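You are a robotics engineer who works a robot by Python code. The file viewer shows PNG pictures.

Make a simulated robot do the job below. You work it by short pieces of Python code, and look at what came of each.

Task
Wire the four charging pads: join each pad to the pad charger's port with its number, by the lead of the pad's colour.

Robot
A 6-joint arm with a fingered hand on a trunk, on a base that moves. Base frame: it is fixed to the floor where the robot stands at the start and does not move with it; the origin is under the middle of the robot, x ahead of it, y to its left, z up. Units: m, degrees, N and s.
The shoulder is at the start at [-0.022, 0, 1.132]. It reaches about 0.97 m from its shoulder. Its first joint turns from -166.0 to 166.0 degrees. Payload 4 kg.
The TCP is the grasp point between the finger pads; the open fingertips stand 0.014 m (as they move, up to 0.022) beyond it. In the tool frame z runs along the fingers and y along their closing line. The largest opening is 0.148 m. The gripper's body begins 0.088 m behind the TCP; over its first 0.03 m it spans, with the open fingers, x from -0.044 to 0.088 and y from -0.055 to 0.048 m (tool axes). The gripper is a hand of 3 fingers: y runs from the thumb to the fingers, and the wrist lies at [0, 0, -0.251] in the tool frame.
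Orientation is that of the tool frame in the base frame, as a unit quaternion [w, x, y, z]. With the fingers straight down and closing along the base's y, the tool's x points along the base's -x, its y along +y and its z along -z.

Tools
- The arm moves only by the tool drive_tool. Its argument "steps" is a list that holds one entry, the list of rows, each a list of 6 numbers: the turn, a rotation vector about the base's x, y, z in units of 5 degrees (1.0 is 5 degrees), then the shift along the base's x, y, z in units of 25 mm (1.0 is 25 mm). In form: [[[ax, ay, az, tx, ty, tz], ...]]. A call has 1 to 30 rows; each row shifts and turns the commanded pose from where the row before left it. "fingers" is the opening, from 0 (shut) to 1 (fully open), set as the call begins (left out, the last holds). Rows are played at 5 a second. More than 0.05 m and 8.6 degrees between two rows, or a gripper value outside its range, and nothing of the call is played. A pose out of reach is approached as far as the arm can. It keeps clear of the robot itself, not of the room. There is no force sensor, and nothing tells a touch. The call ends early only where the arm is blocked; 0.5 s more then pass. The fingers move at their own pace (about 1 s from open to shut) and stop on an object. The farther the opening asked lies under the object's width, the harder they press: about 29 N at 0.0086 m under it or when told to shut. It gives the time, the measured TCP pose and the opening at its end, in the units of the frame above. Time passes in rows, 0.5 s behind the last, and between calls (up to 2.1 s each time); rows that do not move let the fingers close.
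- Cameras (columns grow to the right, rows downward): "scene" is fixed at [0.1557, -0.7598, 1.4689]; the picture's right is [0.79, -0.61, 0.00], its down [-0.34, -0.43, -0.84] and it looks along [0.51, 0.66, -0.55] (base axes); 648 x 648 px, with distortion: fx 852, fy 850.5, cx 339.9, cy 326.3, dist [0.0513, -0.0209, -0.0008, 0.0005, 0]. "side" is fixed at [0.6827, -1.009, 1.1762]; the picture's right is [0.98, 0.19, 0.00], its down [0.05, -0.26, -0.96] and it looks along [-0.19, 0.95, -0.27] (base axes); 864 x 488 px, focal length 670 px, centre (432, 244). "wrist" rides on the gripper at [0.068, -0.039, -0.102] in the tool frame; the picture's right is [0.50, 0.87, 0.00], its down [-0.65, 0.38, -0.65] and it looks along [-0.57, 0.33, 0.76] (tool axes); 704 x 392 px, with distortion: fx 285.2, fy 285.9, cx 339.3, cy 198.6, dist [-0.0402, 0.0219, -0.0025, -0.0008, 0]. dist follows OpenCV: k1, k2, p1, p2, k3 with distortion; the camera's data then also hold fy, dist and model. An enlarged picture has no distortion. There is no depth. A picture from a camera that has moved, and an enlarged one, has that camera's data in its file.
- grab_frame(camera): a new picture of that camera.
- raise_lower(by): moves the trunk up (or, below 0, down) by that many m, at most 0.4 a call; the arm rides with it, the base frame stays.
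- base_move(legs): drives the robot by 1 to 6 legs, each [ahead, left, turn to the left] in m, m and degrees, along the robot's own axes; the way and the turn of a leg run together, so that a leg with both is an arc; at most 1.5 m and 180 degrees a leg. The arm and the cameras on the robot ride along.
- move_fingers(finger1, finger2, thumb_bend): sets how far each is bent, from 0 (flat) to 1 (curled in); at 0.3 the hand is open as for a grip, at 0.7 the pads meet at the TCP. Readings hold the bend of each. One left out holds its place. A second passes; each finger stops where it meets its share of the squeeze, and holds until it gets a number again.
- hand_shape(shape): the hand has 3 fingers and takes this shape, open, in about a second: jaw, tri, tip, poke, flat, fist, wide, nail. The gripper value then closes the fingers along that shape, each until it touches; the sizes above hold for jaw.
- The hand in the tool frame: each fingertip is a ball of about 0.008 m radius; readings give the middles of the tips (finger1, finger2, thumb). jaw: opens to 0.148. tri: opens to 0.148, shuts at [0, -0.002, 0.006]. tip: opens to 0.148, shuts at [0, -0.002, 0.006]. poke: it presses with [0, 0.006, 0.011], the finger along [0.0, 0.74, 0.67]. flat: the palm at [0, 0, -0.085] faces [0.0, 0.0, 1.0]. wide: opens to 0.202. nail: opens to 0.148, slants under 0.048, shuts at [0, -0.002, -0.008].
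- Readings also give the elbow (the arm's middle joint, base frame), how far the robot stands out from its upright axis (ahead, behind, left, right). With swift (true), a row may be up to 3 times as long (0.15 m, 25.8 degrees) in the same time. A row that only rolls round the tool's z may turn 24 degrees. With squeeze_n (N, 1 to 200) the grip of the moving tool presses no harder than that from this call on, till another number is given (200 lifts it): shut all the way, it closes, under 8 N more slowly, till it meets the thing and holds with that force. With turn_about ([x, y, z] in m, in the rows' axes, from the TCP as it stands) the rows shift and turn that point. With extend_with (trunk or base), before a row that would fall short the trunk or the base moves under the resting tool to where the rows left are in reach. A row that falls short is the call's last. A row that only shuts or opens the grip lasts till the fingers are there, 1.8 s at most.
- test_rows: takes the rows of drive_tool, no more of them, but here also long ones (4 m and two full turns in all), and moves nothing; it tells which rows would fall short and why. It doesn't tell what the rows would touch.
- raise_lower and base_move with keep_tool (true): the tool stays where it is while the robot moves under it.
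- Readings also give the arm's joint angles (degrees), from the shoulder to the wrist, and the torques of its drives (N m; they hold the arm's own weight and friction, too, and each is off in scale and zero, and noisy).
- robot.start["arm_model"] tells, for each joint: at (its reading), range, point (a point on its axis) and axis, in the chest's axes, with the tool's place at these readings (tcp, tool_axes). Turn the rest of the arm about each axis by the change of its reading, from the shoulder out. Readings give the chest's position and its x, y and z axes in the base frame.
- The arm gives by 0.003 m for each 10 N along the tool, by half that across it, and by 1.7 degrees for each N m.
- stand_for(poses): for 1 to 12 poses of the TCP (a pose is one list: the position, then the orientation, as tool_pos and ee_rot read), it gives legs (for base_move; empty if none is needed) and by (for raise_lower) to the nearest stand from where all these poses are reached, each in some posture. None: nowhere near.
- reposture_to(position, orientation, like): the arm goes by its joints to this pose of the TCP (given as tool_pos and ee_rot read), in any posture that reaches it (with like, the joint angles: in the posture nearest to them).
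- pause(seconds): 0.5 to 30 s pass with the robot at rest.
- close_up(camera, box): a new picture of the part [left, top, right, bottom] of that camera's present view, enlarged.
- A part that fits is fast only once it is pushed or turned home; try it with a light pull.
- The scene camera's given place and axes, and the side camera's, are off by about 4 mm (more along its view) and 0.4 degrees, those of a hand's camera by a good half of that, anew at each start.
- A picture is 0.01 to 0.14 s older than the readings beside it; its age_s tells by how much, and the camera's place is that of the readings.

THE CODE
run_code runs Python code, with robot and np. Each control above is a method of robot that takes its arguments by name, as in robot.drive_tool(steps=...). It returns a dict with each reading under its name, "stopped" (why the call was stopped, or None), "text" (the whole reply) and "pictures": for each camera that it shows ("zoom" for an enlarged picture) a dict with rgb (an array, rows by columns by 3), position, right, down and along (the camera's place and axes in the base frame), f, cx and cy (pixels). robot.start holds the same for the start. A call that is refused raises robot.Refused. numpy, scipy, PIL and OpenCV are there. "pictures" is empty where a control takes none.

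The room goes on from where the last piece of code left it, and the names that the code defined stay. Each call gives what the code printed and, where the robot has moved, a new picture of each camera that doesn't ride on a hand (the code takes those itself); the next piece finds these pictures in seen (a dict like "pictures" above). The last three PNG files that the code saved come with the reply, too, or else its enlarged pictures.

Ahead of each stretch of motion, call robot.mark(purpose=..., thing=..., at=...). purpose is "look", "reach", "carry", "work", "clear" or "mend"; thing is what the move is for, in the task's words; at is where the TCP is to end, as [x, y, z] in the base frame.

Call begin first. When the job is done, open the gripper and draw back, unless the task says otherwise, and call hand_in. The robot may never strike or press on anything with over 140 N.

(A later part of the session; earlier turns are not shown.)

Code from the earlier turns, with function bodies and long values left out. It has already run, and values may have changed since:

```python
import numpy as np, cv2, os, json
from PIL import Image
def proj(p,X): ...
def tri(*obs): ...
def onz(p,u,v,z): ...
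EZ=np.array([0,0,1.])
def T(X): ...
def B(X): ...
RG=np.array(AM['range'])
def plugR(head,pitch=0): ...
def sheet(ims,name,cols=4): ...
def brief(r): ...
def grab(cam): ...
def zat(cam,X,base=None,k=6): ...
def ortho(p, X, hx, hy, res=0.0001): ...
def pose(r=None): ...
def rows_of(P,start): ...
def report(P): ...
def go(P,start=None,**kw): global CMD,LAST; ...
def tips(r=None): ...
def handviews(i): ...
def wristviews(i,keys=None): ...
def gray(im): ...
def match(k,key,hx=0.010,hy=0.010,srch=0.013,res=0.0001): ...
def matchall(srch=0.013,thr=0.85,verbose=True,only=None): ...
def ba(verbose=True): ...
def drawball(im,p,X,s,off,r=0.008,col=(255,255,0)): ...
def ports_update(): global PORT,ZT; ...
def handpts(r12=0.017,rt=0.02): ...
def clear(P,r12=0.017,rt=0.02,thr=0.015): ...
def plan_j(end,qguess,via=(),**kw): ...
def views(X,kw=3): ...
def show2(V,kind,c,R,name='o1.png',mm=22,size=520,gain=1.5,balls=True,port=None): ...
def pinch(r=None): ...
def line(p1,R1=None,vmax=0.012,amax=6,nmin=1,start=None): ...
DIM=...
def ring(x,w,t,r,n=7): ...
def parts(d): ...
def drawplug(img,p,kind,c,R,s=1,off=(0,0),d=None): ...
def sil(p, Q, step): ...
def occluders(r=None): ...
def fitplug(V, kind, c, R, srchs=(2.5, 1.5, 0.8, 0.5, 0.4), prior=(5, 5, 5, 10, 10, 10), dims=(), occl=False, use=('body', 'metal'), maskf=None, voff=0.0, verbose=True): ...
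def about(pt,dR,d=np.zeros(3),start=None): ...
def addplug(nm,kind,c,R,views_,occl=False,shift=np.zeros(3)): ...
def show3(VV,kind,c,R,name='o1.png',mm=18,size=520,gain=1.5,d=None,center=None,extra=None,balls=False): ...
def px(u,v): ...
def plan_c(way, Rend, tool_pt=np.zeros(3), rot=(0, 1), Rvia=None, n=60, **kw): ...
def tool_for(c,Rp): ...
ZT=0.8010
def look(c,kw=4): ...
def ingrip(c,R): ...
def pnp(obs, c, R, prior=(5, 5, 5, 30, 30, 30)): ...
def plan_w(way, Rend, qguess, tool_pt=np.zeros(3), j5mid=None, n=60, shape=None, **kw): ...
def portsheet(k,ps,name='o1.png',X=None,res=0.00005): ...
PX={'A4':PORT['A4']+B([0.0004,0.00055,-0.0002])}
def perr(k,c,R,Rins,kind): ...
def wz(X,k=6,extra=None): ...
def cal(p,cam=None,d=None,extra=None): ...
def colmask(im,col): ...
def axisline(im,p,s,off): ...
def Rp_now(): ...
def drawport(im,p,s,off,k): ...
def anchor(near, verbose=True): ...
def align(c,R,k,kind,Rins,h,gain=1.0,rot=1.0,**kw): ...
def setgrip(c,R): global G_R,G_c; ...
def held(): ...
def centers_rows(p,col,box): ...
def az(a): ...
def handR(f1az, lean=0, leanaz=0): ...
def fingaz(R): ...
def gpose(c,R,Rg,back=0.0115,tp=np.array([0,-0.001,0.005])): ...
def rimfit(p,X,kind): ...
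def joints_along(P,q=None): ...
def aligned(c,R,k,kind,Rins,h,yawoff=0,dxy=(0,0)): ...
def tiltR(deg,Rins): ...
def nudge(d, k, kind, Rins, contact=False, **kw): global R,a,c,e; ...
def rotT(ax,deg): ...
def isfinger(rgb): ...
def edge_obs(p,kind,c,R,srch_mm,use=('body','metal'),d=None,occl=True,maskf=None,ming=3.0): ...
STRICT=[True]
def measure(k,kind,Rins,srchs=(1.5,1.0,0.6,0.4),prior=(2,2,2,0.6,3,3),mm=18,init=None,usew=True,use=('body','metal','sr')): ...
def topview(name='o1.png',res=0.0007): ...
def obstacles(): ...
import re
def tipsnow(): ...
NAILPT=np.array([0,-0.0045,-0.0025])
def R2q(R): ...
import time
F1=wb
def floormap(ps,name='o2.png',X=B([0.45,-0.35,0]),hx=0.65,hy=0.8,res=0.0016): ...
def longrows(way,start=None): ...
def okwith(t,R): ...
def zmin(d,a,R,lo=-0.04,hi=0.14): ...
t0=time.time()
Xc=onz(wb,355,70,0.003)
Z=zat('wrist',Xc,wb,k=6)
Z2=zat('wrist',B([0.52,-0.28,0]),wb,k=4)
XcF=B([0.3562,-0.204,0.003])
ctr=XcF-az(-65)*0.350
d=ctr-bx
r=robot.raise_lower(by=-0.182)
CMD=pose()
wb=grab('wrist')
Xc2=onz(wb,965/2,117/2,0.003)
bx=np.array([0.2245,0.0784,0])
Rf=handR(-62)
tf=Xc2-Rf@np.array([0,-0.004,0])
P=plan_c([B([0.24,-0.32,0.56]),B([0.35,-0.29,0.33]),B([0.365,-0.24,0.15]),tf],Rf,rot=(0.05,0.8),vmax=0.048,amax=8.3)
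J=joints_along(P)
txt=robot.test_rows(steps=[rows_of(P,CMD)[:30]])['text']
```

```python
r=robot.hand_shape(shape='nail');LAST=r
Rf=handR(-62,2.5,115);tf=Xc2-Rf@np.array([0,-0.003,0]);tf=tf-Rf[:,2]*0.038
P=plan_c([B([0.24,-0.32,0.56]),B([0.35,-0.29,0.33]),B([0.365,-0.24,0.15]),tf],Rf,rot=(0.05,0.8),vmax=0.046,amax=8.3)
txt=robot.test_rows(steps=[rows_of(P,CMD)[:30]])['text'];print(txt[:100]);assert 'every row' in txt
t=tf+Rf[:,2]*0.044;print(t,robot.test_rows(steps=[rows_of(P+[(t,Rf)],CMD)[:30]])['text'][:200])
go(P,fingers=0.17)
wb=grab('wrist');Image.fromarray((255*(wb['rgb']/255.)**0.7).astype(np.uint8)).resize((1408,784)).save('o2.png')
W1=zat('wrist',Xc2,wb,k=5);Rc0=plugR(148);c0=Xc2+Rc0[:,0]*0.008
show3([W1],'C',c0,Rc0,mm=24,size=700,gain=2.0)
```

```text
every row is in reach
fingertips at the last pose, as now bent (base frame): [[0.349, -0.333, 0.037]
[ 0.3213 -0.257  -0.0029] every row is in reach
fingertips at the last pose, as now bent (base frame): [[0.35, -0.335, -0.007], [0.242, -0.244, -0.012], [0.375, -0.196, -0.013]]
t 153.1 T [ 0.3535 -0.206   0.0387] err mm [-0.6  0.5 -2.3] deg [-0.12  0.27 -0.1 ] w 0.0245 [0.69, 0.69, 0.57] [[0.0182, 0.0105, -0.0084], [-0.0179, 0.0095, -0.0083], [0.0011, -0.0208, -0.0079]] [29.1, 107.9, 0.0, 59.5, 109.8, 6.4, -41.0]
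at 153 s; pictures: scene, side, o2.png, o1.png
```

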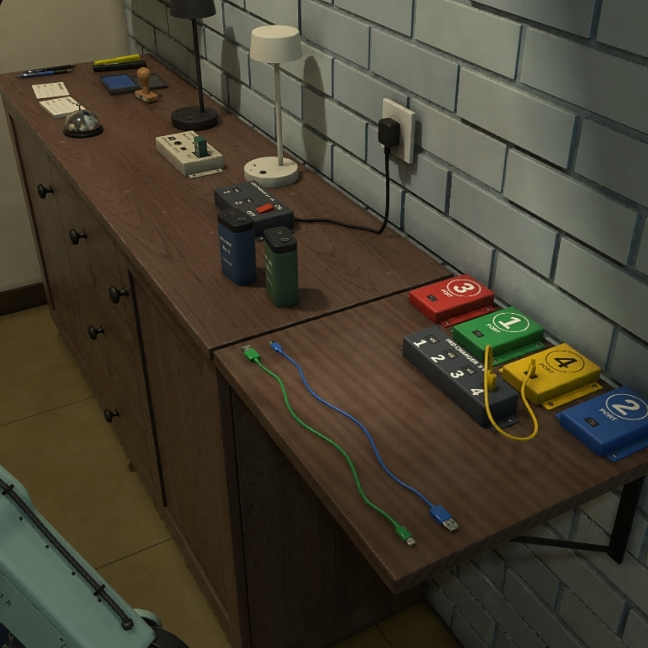

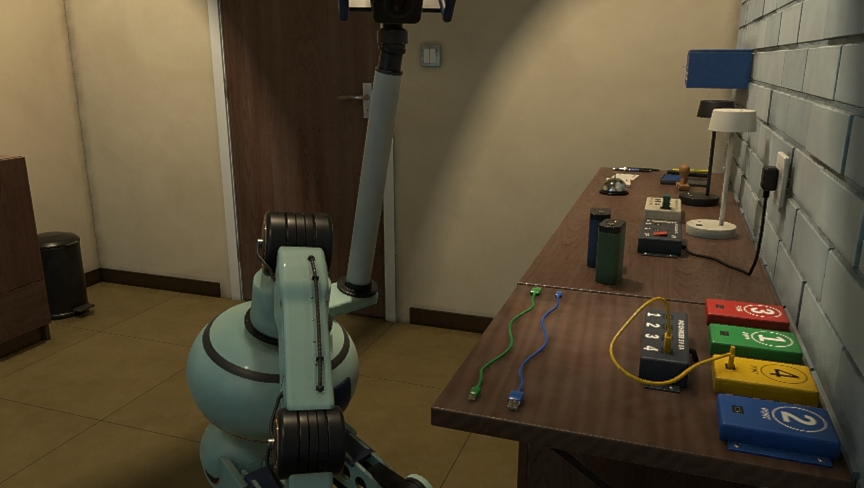

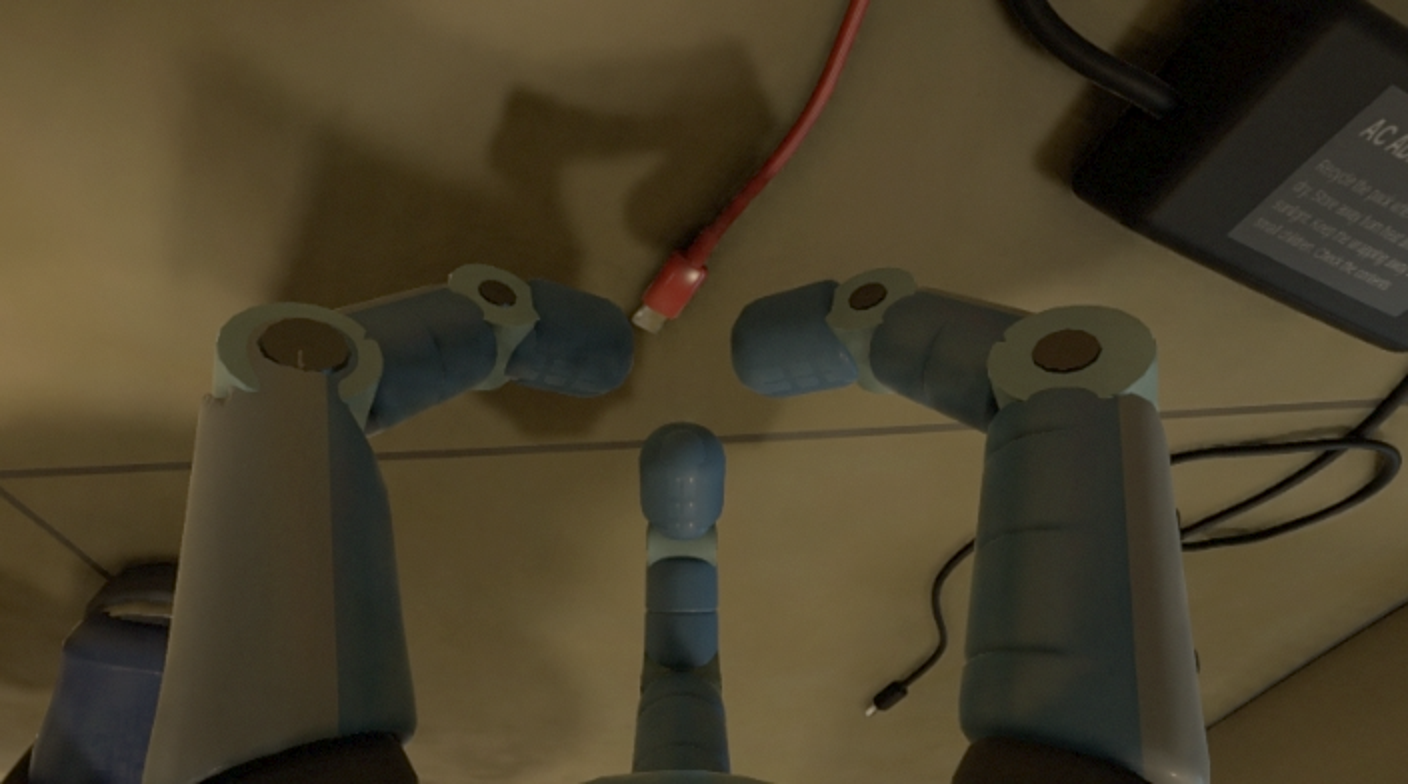

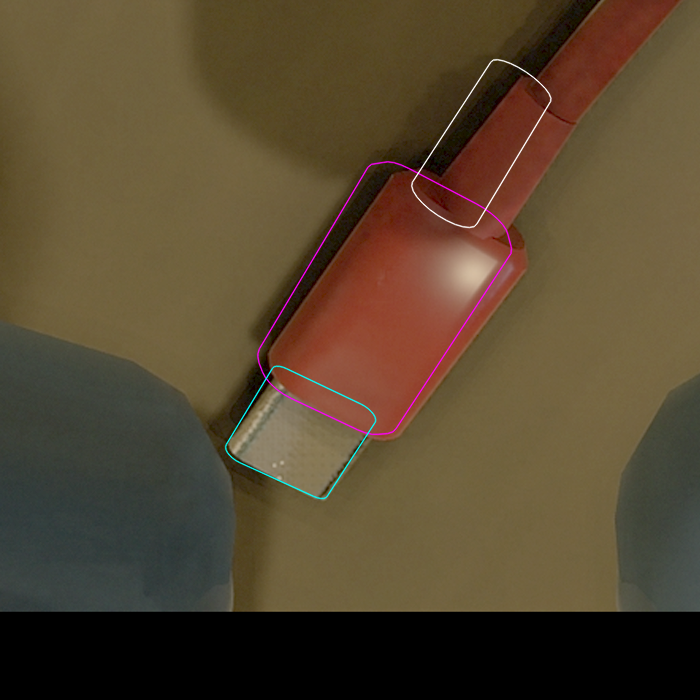

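```python
STRICT[0]=False
cF,RF,d,VV=fitplug([W1],'C',c0+B([0,-0.001,0]),plugR(145),srchs=(1.5,1.0,0.6,0.4),prior=(3,3,2,1,1,10),use=('body','metal','sr'));STRICT[0]=True
hd=np.degrees(np.arctan2(*T(RF[:,0])[[1,0]]));print(hd)
ERR=(pose()[0]-CMD[0])
Rf2=handR(hd-210,2.0,115);mid=cF-RF[:,0]*0.00825;g=mid-Rf2@np.array([0,-0.003,0])-ERR;g[2]=cF[2]-0.0031+0.0015-ERR[2]
P=plan_c([g+EZ*0.012,g],Rf2,rot=(0,0.7),vmax=0.008,amax=4);print(len(P),g,joints_along(P).round()[-1])
txt=robot.test_rows(steps=[rows_of(P,CMD)])['text'];print(txt[:200]);assert 'every row' in txt
tqf=np.array(LAST['joint torques']);r=go(P);print(np.array(r['joint torques'])-tqf,T(tips()))
wb=grab('wrist');W2=zat('wrist',mid,wb,k=2.5)
show3([W2],'C',cF,RF,mm=32,size=800,gain=2.2,balls=True,center=mid+EZ*0.003)
```

```text
fit [ 0.349  -0.2016  0.0025] fwd [-0.809  0.588  0.01 ] left [-0.588 -0.809 -0.021] n [185] sd [0.14 0.09 0.27 0.65 0.48 0.18] {} voff []
143.9902718959071
6 [ 0.3208 -0.2581  0.0032] [ 29. 116.  44.  52.   8.  22.   0.]
every row is in reach
fingertips at the last pose, as now bent (base frame): [[0.327, -0.278, 0.01], [0.302, -0.253, 0.009], [0.336, -0.243, 0.009]]
t 154.7 T [ 0.3542 -0.2095  0.0007] err mm [-0.3 -0.1 -2.5] deg [-0.32 -0.16 -0.05] w 0.0245 [0.69, 0.69, 0.57] [[0.0182, 0.0105, -0.0084], [-0.0179, 0.0095, -0.0083], [0.0011, -0.0208, -0.0079]] [28.8, 116.8, 0.0, 43.6, 51.3, 7.9, 22.2]
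[-0.4   0.86  0.21 -0.95  0.   -0.01  0.07] [[ 0.3626 -0.2284  0.01  ]
 [ 0.334  -0.2064  0.0085]
 [ 0.3672 -0.1931  0.0082]]
at 155 s; pictures: scene, side, o1.png
```

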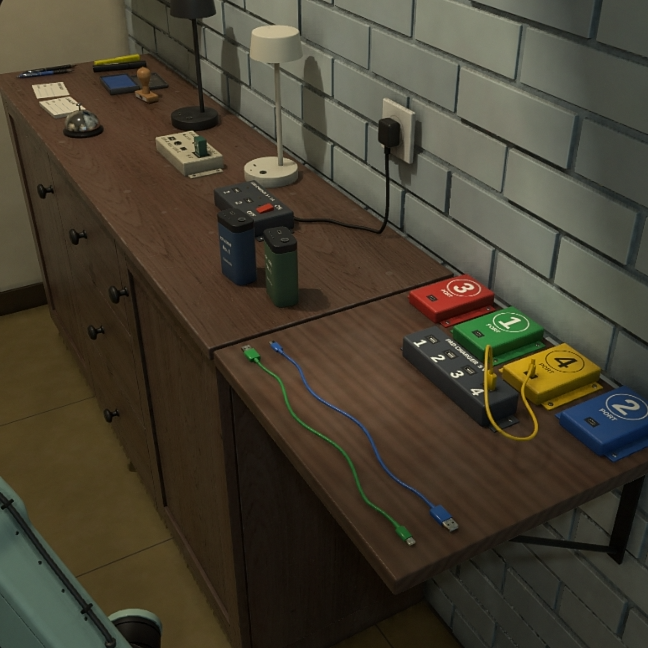

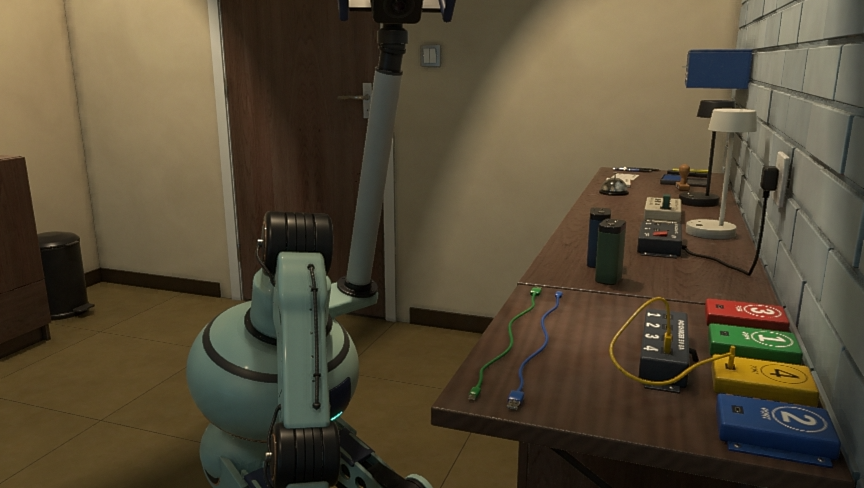

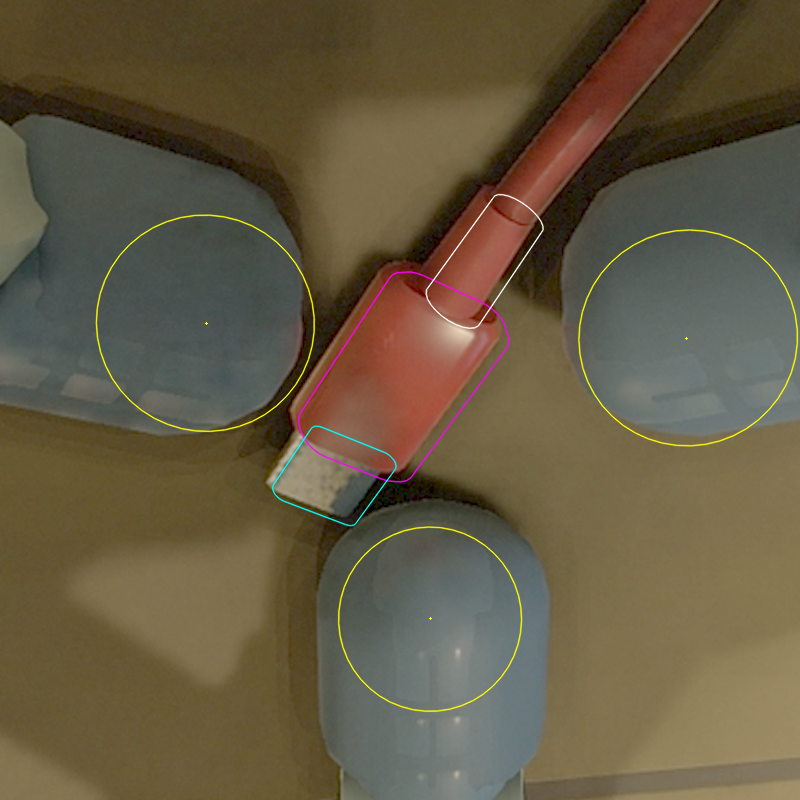

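```python
p,Rt=CMD
r=go([(p+az(54)*0.0005-EZ*0.0022,Rt)]);print(np.array(r['joint torques'])-tqf,'reach' in r['text'])
r=go([CMD],fingers=0,squeeze_n=5)
wb=grab('wrist');W2=zat('wrist',mid,wb,k=2.5)
p,Rt=CMD
r=go([(p+EZ*d,Rt) for d in (0.004,0.011,0.019,0.027)])
wb=grab('wrist');m2=mid+EZ*0.024;W3=zat('wrist',m2,wb,k=2.5)
show3([W2],None,cF,RF,mm=32,size=700,gain=2.2,center=mid+EZ*0.003,name='o1.png');show3([W3],None,cF,RF,mm=32,size=700,gain=2.2,center=m2+EZ*0.003,name='o2.png')
```

```text
t 155.2 T [ 0.3542 -0.2098 -0.0005] err mm [-0.6 -0.7 -1.5] deg [-0.32 -0.16 -0.05] w 0.0253 [0.69, 0.69, 0.56] [[0.0182, 0.0105, -0.0084], [-0.0179, 0.0095, -0.0083], [0.0002, -0.0208, -0.0078]] [28.8, 117.2, 0.0, 42.9, 49.3, 8.1, 24.2]
[-0.13  0.91  0.33 -0.73 -0.08 -0.1   0.13] False
t 155.9 T [ 0.3541 -0.2098 -0.0003] err mm [-0.7 -0.8 -1.3] deg [-0.32 -0.16 -0.05] w 0.013 [0.72, 0.71, 0.6] [[0.0123, 0.007, -0.0062], [-0.0137, 0.008, -0.008], [0.0001, -0.0148, -0.0081]] [28.8, 117.1, 0.0, 43.0, 49.4, 8.1, 24.1]
t 157.7 T [ 0.3566 -0.2092  0.0263] err mm [ 1.8 -0.2 -1.7] deg [-0.08  0.37 -0.05] w 0.0129 [0.73, 0.72, 0.59] [[0.0114, 0.0064, -0.0082], [-0.0121, 0.0068, -0.0092], [-0.0001, -0.0142, -0.0082]] [28.8, 110.6, 0.0, 54.0, 78.8, 6.1, -5.7]
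at 158 s; pictures: scene, side, o1.png, o2.png
```

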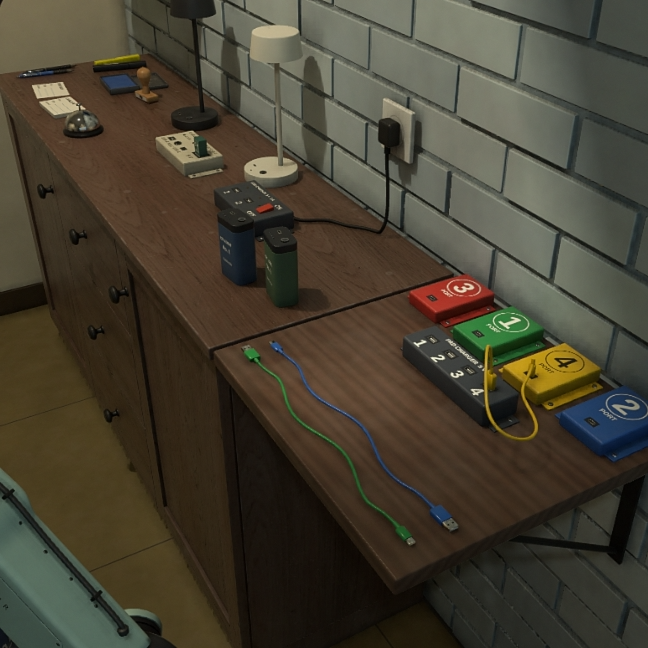

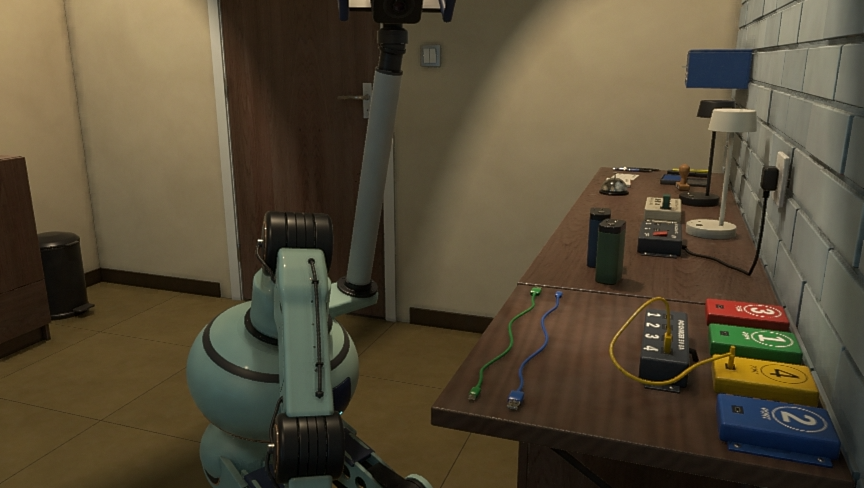

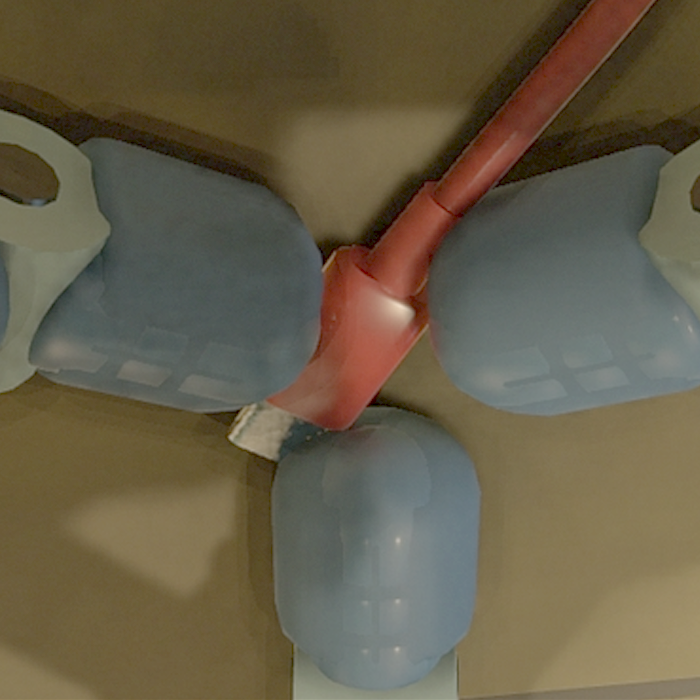

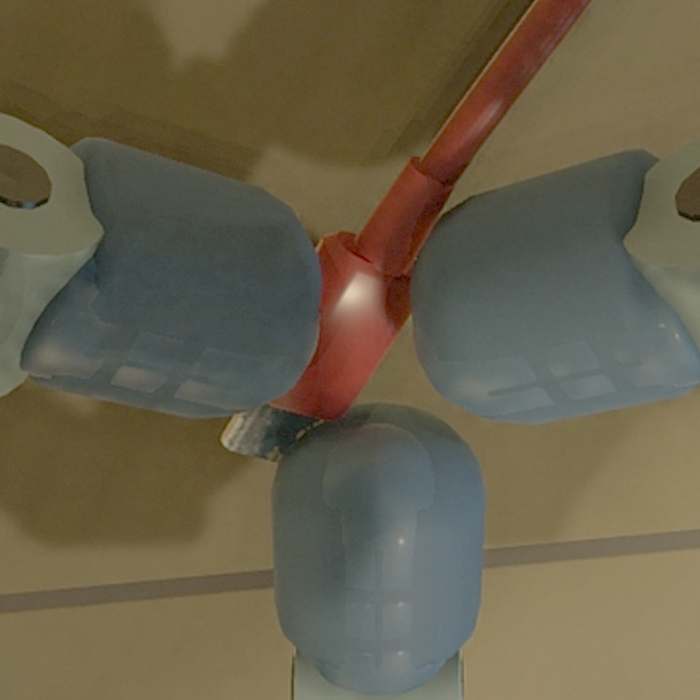

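```python
Rl=handR(-66,0,0)
P=plan_c([B([0.372,-0.222,0.13]),B([0.405,-0.24,0.28]),B([0.43,-0.235,0.43])],Rl,vmax=0.046,amax=8)
J=joints_along(P);print(len(P),J.round()[::2])
txt=robot.test_rows(steps=[rows_of(P,CMD)[:30]])['text'];print(txt[:100]);assert 'every row' in txt
go(P)
wb=grab('wrist');m2=pose()[0];W3=zat('wrist',m2,wb,k=2.5)
show3([W3],None,cF,RF,mm=32,size=700,gain=2.2,center=m2+EZ*0.003,name='o1.png');Image.fromarray((255*(wb['rgb']/255.)**0.7).astype(np.uint8)).resize((1408,784)).save('o2.png')
```

```text
11 [[ 29. 107.  60.  98.   7. -25.   0.]
 [ 30.  92.  79. 124.   8. -53.   0.]
 [ 30.  80.  91. 120.   8. -49.   0.]
 [ 30.  67. 101.  98.   7. -27.   0.]
 [ 30.  55. 109.  64.   8.   8.   0.]
 [ 30.  46. 114.  42.  10.  30.   0.]]
every row is in reach
fingertips at the last pose, as now bent (base frame): [[0.396, -0.307, 0.437]
t 160.4 T [ 0.4307 -0.2352  0.429 ] err mm [ 0.7 -0.2 -1. ] deg [-0.44 -0.36  0.05] w 0.013 [0.73, 0.72, 0.59] [[0.0108, 0.0048, -0.009], [-0.013, 0.0058, -0.0092], [-0.0001, -0.0142, -0.0082]] [29.6, 46.1, 0.0, 114.0, 43.2, 9.9, 29.4]
at 161 s; pictures: scene, side, o1.png, o2.png
```

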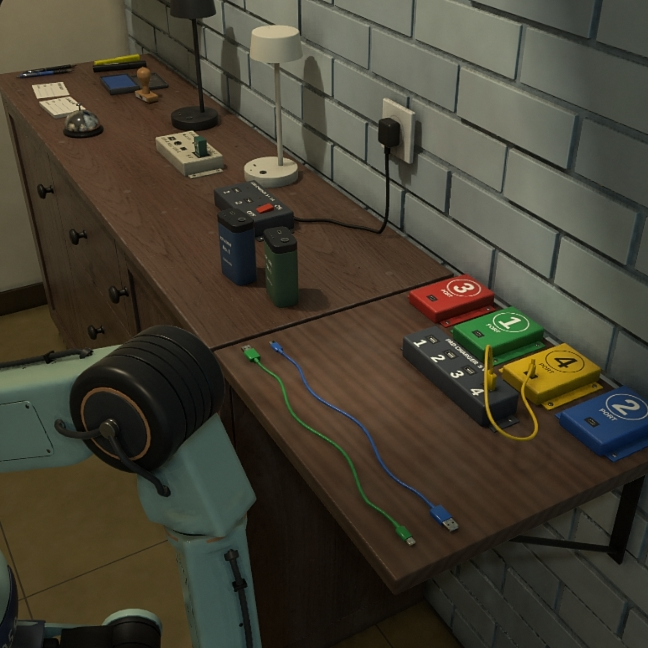

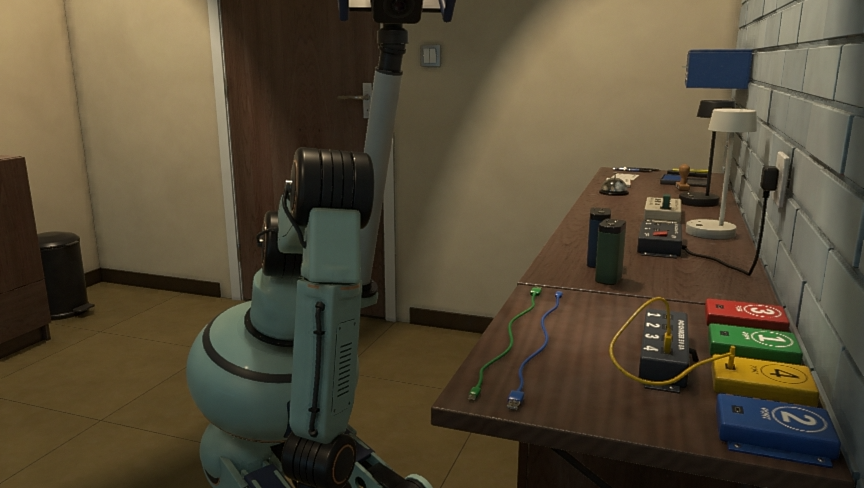

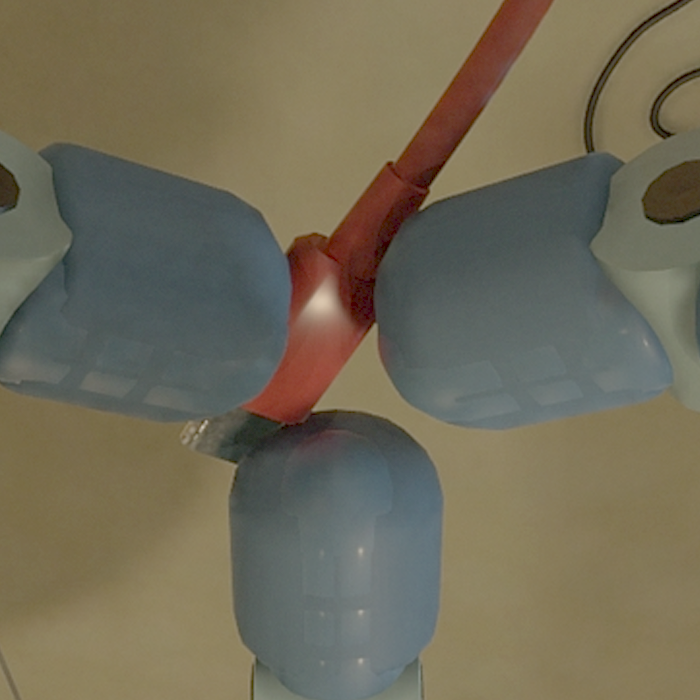

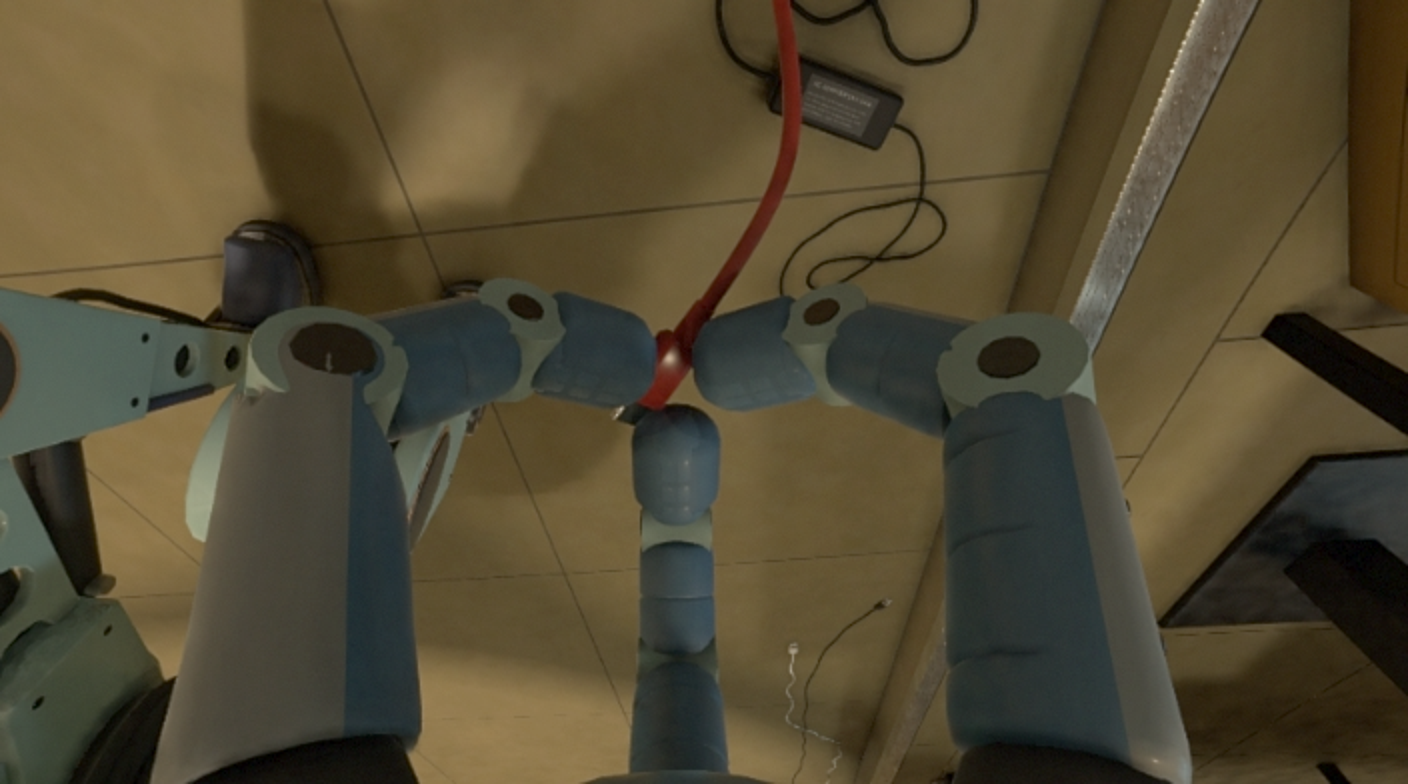

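```python
print(DIM,NAILPT,PX)
print(LAST['text'])
sc=grab('scene');si=grab('side');wr=grab('wrist')
Image.fromarray(sc['rgb']).save('a1.png');Image.fromarray(si['rgb']).save('a2.png');Image.fromarray(wr['rgb']).save('a3.png')
```

```text
{'A': {'w': 0.0158, 't': 0.0076, 'L': 0.021, 'r': 0.0023, 'mw': 0.0118, 'mt': 0.0045, 'ml': 0.0116, 'mr': 0.0004, 'sr': 0.0026, 'sl': 0.008, 'ch': 0.0006}, 'C': {'w': 0.011, 't': 0.0062, 'L': 0.0165, 'r': 0.0029, 'mw': 0.0082, 'mt': 0.0024, 'ml': 0.007, 'mr': 0.00115, 'sr': 0.0025, 'sl': 0.0095, 'ch': 0.0006}} [ 0.     -0.0045 -0.0025] {'A4': array([ 0.8186, -0.2202,  0.8339]), 'A1': array([ 0.8357, -0.1008,  0.8339]), 'A2': array([ 0.83  , -0.1406,  0.8339]), 'A3': array([ 0.8243, -0.1802,  0.8339]), 'Cred': array([ 0.9229, -0.0097,  0.822 ]), 'Cgreen': array([ 0.9074, -0.1172,  0.822 ]), 'Cyel': array([ 0.892 , -0.2248,  0.822 ]), 'Cblue': array([ 0.8765, -0.3322,  0.822 ])}
t: 160.4
tool_pos: [0.3925, -0.2946, 0.429]
ee_rot: [0.003, 0.926, -0.376, 0.004]
width: 0.013
shape: nail
bend: [0.73, 0.72, 0.59]
fingertips: [[0.0108, 0.0048, -0.009], [-0.013, 0.0058, -0.0092], [-0.0001, -0.0142, -0.0082]]
joint angles: [29.6, 46.1, 0.0, 114.0, 43.2, 9.9, 29.4]
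joint torques: [2.15, -18.43, -1.05, -1.63, 0.15, -0.02, -0.05]
elbow: [0.3898, -0.2005, 1.0152]
joints allow a turn about the tool's z of: [140.0, -210.0]
trunk travel left (down, up): [-0.001, 0.316]
robot x, y, heading: [0.2245, 0.0783, -33.1]
stands out: [0.45, 0.307, 0.363, 0.274]
chest position: [0.1904, 0.1064, 0.8592]
chest axes: [[0.8109, -0.5326, -0.2425], [0.549, 0.8358, 0.0], [0.2026, -0.1332, 0.9702]]
at 163 s; pictures: a1.png, a2.png, a3.png
```

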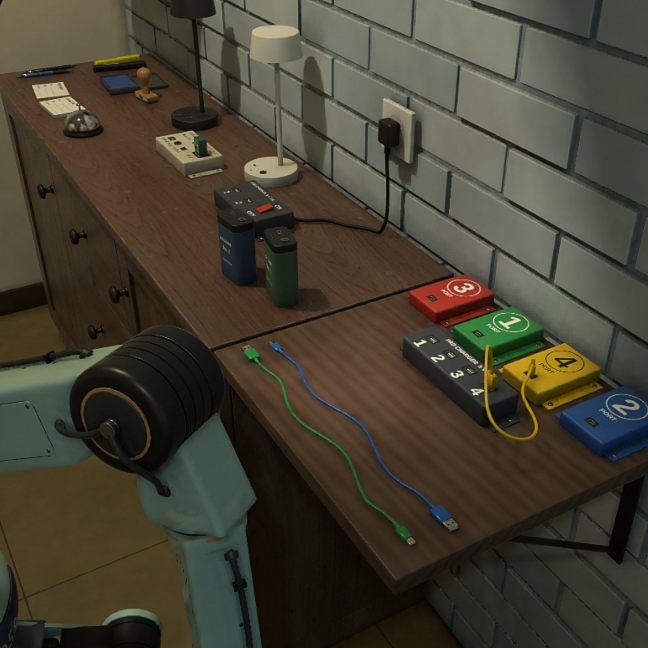

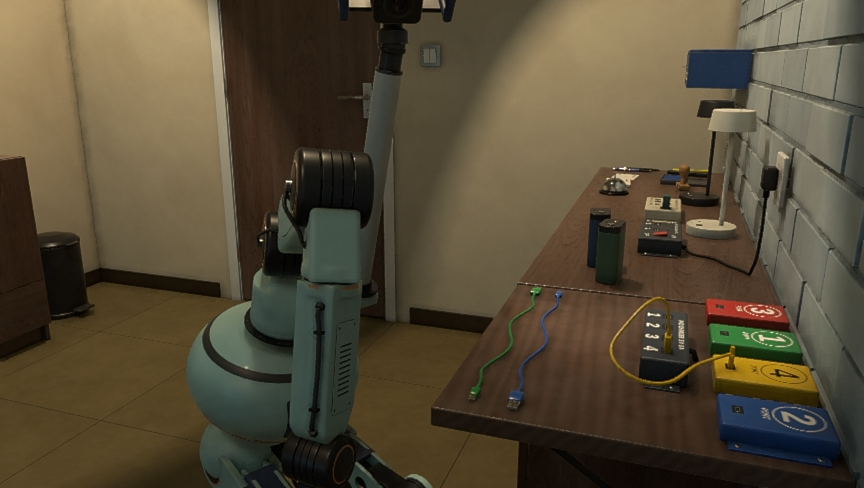

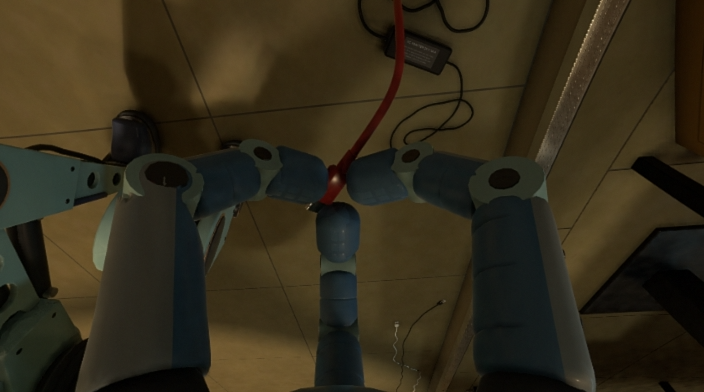

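```python
p,R=pose()
z=wz(p+R@NAILPT,4)
Image.fromarray((255*(z['rgb']/255.)**0.6).astype(np.uint8)).save('a1.png')
```

```text
at 164 s; pictures: a1.png
```

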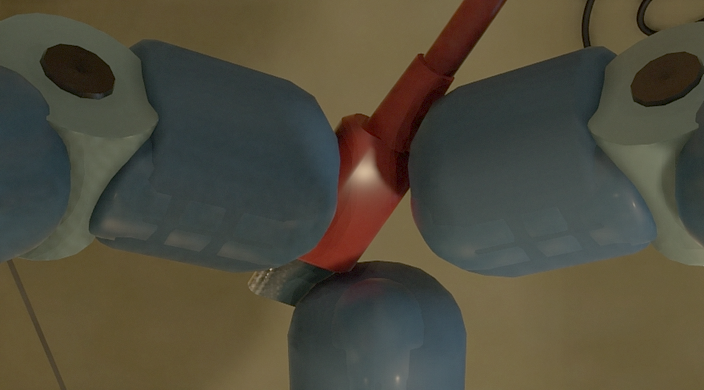

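```python
import linecache
ks=[k for k in linecache.cache if k.startswith(go.__code__.co_filename[:5])]
ks=sorted([k for k in linecache.cache if re.fullmatch(r'code\d+',k)],key=lambda k:int(k[4:]))
SRC={int(k[4:]):''.join(linecache.cache[k][2]) for k in ks}
tn=tipsnow();print((tn-pose()[0])@pose()[1]);print(LAST['fingertips'])
floormap([wr],'a1.png',X=B([0.45,-0.15,0]),hx=0.5,hy=0.6,res=0.0013)
ims=[ortho(p,B([0.78,-0.03,ZT+0.002]),0.25,0.31,0.0007) for p in (sc,si)]
out=[]
for im in ims:
    im=np.ascontiguousarray((255*(im/255.)**0.7).astype(np.uint8));h,w=im.shape[:2]
    for gx in np.arange(0.6,1.01,0.05):
        v=int(h/2-(gx-0.78)/0.0007);cv2.line(im,(0,v),(w,v),(0,255,255),1);cv2.putText(im,f'{gx:.2f}',(2,v-2),0,0.45,(0,255,255),1)
    for gy in np.arange(-0.3,0.26,0.1):
        u=int(w/2-(gy+0.03)/0.0007);cv2.line(im,(u,0),(u,h),(0,255,255),1);cv2.putText(im,f'{gy:.1f}',(u+2,12),0,0.45,(0,255,255),1)
    out.append(im)
sheet(out,'a2.png',2)
print(RG); print(obstacles())
for n in (135,145,146,147,148,149): print('####',n);print(SRC[n][:900])
```

```text
[[ 0.0113  0.0051 -0.0079]
 [-0.0128  0.0061 -0.0081]
 [ 0.0002 -0.0149 -0.007 ]]
[[0.0108, 0.0048, -0.009], [-0.013, 0.0058, -0.0092], [-0.0001, -0.0142, -0.0082]]
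[[-164.  164.]
 [ -84.  118.]
 [   0.    0.]
 [   2.  147.]
 [-164.  164.]
 [-115.  115.]
 [-172.  172.]]
{'table': ([0.592, -0.2683, np.float64(0.7776146449588529)], [1.02, 1.5, np.float64(0.7996146449588529)]), 'wall': ([1.018, -1, 0], [2, 2, 3]), 'charger': ([np.float64(0.8112050472823551), np.float64(-0.12898399315137443), np.float64(0.7896146449588529)], [np.float64(0.8652050472823551), np.float64(0.04666197880599185), np.float64(0.8341248810162)]), 'banks': ([0.716, 0.236, np.float64(0.7896146449588529)], [0.766, 0.295, 0.907]), 'Cred': ([np.float64(0.8972875166435258), np.float64(0.08614393825982716), np.float64(0.7896146449588529)], [np.float64(1.0072875166435258), np.float64(0.15814393825982714), np.float64(0.8221593593160673)]), 'Cgreen': ([np.float64(0.8975255710316098), np.float64(-0.02220059868787963), np.float64(0.7896146449588529)], [np.float64(1.0075255710316098), np.float64(0.049799401312120364), np.float64(0.8221593593160673)]), 'Cyel': ([np.float64(0.8969452014388553), np.float64(-0.13014648941735116), np.float64(0.7896146449588529)], [np.float64(1.0069452014388554), np.float64(-0.058146489417351156), np.float64(0.8221593593160673)]), 'Cblue': ([np.float64(0.8973499012090875), np.float64(-0.2386134654059297), np.float64(0.7896146449588529)], [np.float64(1.0073499012090876), np.float64(-0.1666134654059297), np.float64(0.8221593593160673)]), 'plugA4': ([np.float64(0.8373007507860434), np.float64(-0.10898399315137441), np.float64(0.8341248810162)], [np.float64(0.8453007507860434), np.float64(-0.09298399315137443), np.float64(0.8561248810162)]), 'srA4': ([np.float64(0.8383007507860434), np.float64(-0.10398399315137442), np.float64(0.8341248810162)], [np.float64(0.8443007507860434), np.float64(-0.09798399315137442), np.float64(0.8651248810162)]), 'plugCyel':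 ([np.float64(0.9109452014388553), np.float64(-0.09964648941735116), np.float64(0.8221593593160673)], [np.float64(0.9169452014388553), np.float64(-0.08864648941735115), np.float64(0.8401593593160673)]), 'srCyel': ([np.float64(0.9109452014388553), np.float64(-0.09714648941735116), np.float64(0.8221593593160673)], [np.float64(0.9169452014388553), np.float64(-0.09114648941735115), np.float64(0.8491593593160673)]), 'bank2': ([0.688, 0.327, np.float64(0.7896146449588529)], [0.735, 0.385, 0.907])}
#### 135
NAILPT=np.array([0,-0.0045,-0.0025])
Re=handR(152)
way=[B([0.710,0.122,0.857]),B([0.688,0.06,0.888]),B([0.64,-0.003,0.882]),B([0.582,-0.034,0.845]),B([0.544,-0.04,0.806])]
P=plan_c([w-ERR for w in way],Re,tool_pt=NAILPT,rot=(0.12,0.9),vmax=0.02,amax=7)
J=joints_along(P);print(len(P),J[:,5].round(),J[:,2].round(),J[:,4].round())
txt=robot.test_rows(steps=[rows_of(P,CMD)[:30]])['text'];print(txt[:100]);assert 'every row' in txt
go(P)
m2=pose()[0]+pose()[1]@NAILPT
V=[zat('scene',m2,k=4),zat('side',m2,k=6),zat('wrist',m2,grab('wrist'),k=1.5)]
show3(V,None,cR,RR,mm=65,size=640,center=m2,gain=1.8);topview('o2.png')
#### 145
Xc2=onz(wb,965/2,117/2,0.003);print(T(Xc2),T(tri((wb,965/2,117/2),(F1,*proj(F1,XcF)[0]))[0]))
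bx=np.array([0.2245,0.0784,0]);print(np.linalg.norm((Xc2-bx)[:2]))
Rf=handR(-62);tf=Xc2-Rf@np.array([0,-0.004,0]);tf[2]=0.06
P=plan_c([B([0.24,-0.32,0.56]),B([0.35,-0.29,0.33]),B([0.365,-0.24,0.15]),tf],Rf,rot=(0.05,0.8),vmax=0.048,amax=8.3)
print(len(P));J=joints_along(P);print(J.round()[::2],J[-1].round(1))
txt=robot.test_rows(steps=[rows_of(P,CMD)[:30]])['text'];print(txt[:400])
for z in (0.01,0.0,-0.005,-0.01):
    t=tf.copy();t[2]=z;print(z,robot.test_rows(steps=[rows_of(P+[(t,Rf)],CMD)[:30]])['text'][:200].split('\n')[0],joints_along([(t,Rf)],q=np.r_[J[-1][:2],0,J[-1][2:6]]).round(1))
#### 146
r=robot.hand_shape(shape='nail');LAST=r
Rf=handR(-62,2.5,115);tf=Xc2-Rf@np.array([0,-0.003,0]);tf=tf-Rf[:,2]*0.038
P=plan_c([B([0.24,-0.32,0.56]),B([0.35,-0.29,0.33]),B([0.365,-0.24,0.15]),tf],Rf,rot=(0.05,0.8),vmax=0.046,amax=8.3)
txt=robot.test_rows(steps=[rows_of(P,CMD)[:30]])['text'];print(txt[:100]);assert 'every row' in txt
t=tf+Rf[:,2]*0.044;print(t,robot.test_rows(steps=[rows_of(P+[(t,Rf)],CMD)[:30]])['text'][:200])
go(P,fingers=0.17)
wb=grab('wrist');Image.fromarray((255*(wb['rgb']/255.)**0.7).astype(np.uint8)).resize((1408,784)).save('o2.png')
W1=zat('wrist',Xc2,wb,k=5);Rc0=plugR(148);c0=Xc2+Rc0[:,0]*0.008
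show3([W1],'C',c0,Rc0,mm=24,size=700,gain=2.0)
#### 147
STRICT[0]=False
cF,RF,d,VV=fitplug([W1],'C',c0+B([0,-0.001,0]),plugR(145),srchs=(1.5,1.0,0.6,0.4),prior=(3,3,2,1,1,10),use=('body','metal','sr'));STRICT[0]=True
hd=np.degrees(np.arctan2(*T(RF[:,0])[[1,0]]));print(hd)
ERR=(pose()[0]-CMD[0])
Rf2=handR(hd-210,2.0,115);mid=cF-RF[:,0]*0.00825;g=mid-Rf2@np.array([0,-0.003,0])-ERR;g[2]=cF[2]-0.0031+0.0015-ERR[2]
P=plan_c([g+EZ*0.012,g],Rf2,rot=(0,0.7),vmax=0.008,amax=4);print(len(P),g,joints_along(P).round()[-1])
txt=robot.test_rows(steps=[rows_of(P,CMD)])['text'];print(txt[:200]);assert 'every row' in txt
tqf=np.array(LAST['joint torques']);r=go(P);print(np.array(r['joint torques'])-tqf,T(tips()))
wb=grab('wrist');W2=zat('wrist',mid,wb,k=2.5)
show3([W2],'C',cF,RF,mm=32,size=800,gain=2.2,balls=True,center=mid+EZ*0.003)
#### 148
p,Rt=CMD
r=go([(p+az(54)*0.0005-EZ*0.0022,Rt)]);print(np.array(r['joint torques'])-tqf,'reach' in r['text'])
r=go([CMD],fingers=0,squeeze_n=5)
wb=grab('wrist');W2=zat('wrist',mid,wb,k=2.5)
p,Rt=CMD
r=go([(p+EZ*d,Rt) for d in (0.004,0.011,0.019,0.027)])
wb=grab('wrist');m2=mid+EZ*0.024;W3=zat('wrist',m2,wb,k=2.5)
show3([W2],None,cF,RF,mm=32,size=700,gain=2.2,center=mid+EZ*0.003,name='o1.png');show3([W3],None,cF,RF,mm=32,size=700,gain=2.2,center=m2+EZ*0.003,name='o2.png')
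#### 149
Rl=handR(-66,0,0)
P=plan_c([B([0.372,-0.222,0.13]),B([0.405,-0.24,0.28]),B([0.43,-0.235,0.43])],Rl,vmax=0.046,amax=8)
J=joints_along(P);print(len(P),J.round()[::2])
txt=robot.test_rows(steps=[rows_of(P,CMD)[:30]])['text'];print(txt[:100]);assert 'every row' in txt
go(P)
wb=grab('wrist');m2=pose()[0];W3=zat('wrist',m2,wb,k=2.5)
show3([W3],None,cF,RF,mm=32,size=700,gain=2.2,center=m2+EZ*0.003,name='o1.png');Image.fromarray((255*(wb['rgb']/255.)**0.7).astype(np.uint8)).resize((1408,784)).save('o2.png')
at 164 s; pictures: scene, side, a1.png, a2.png
```

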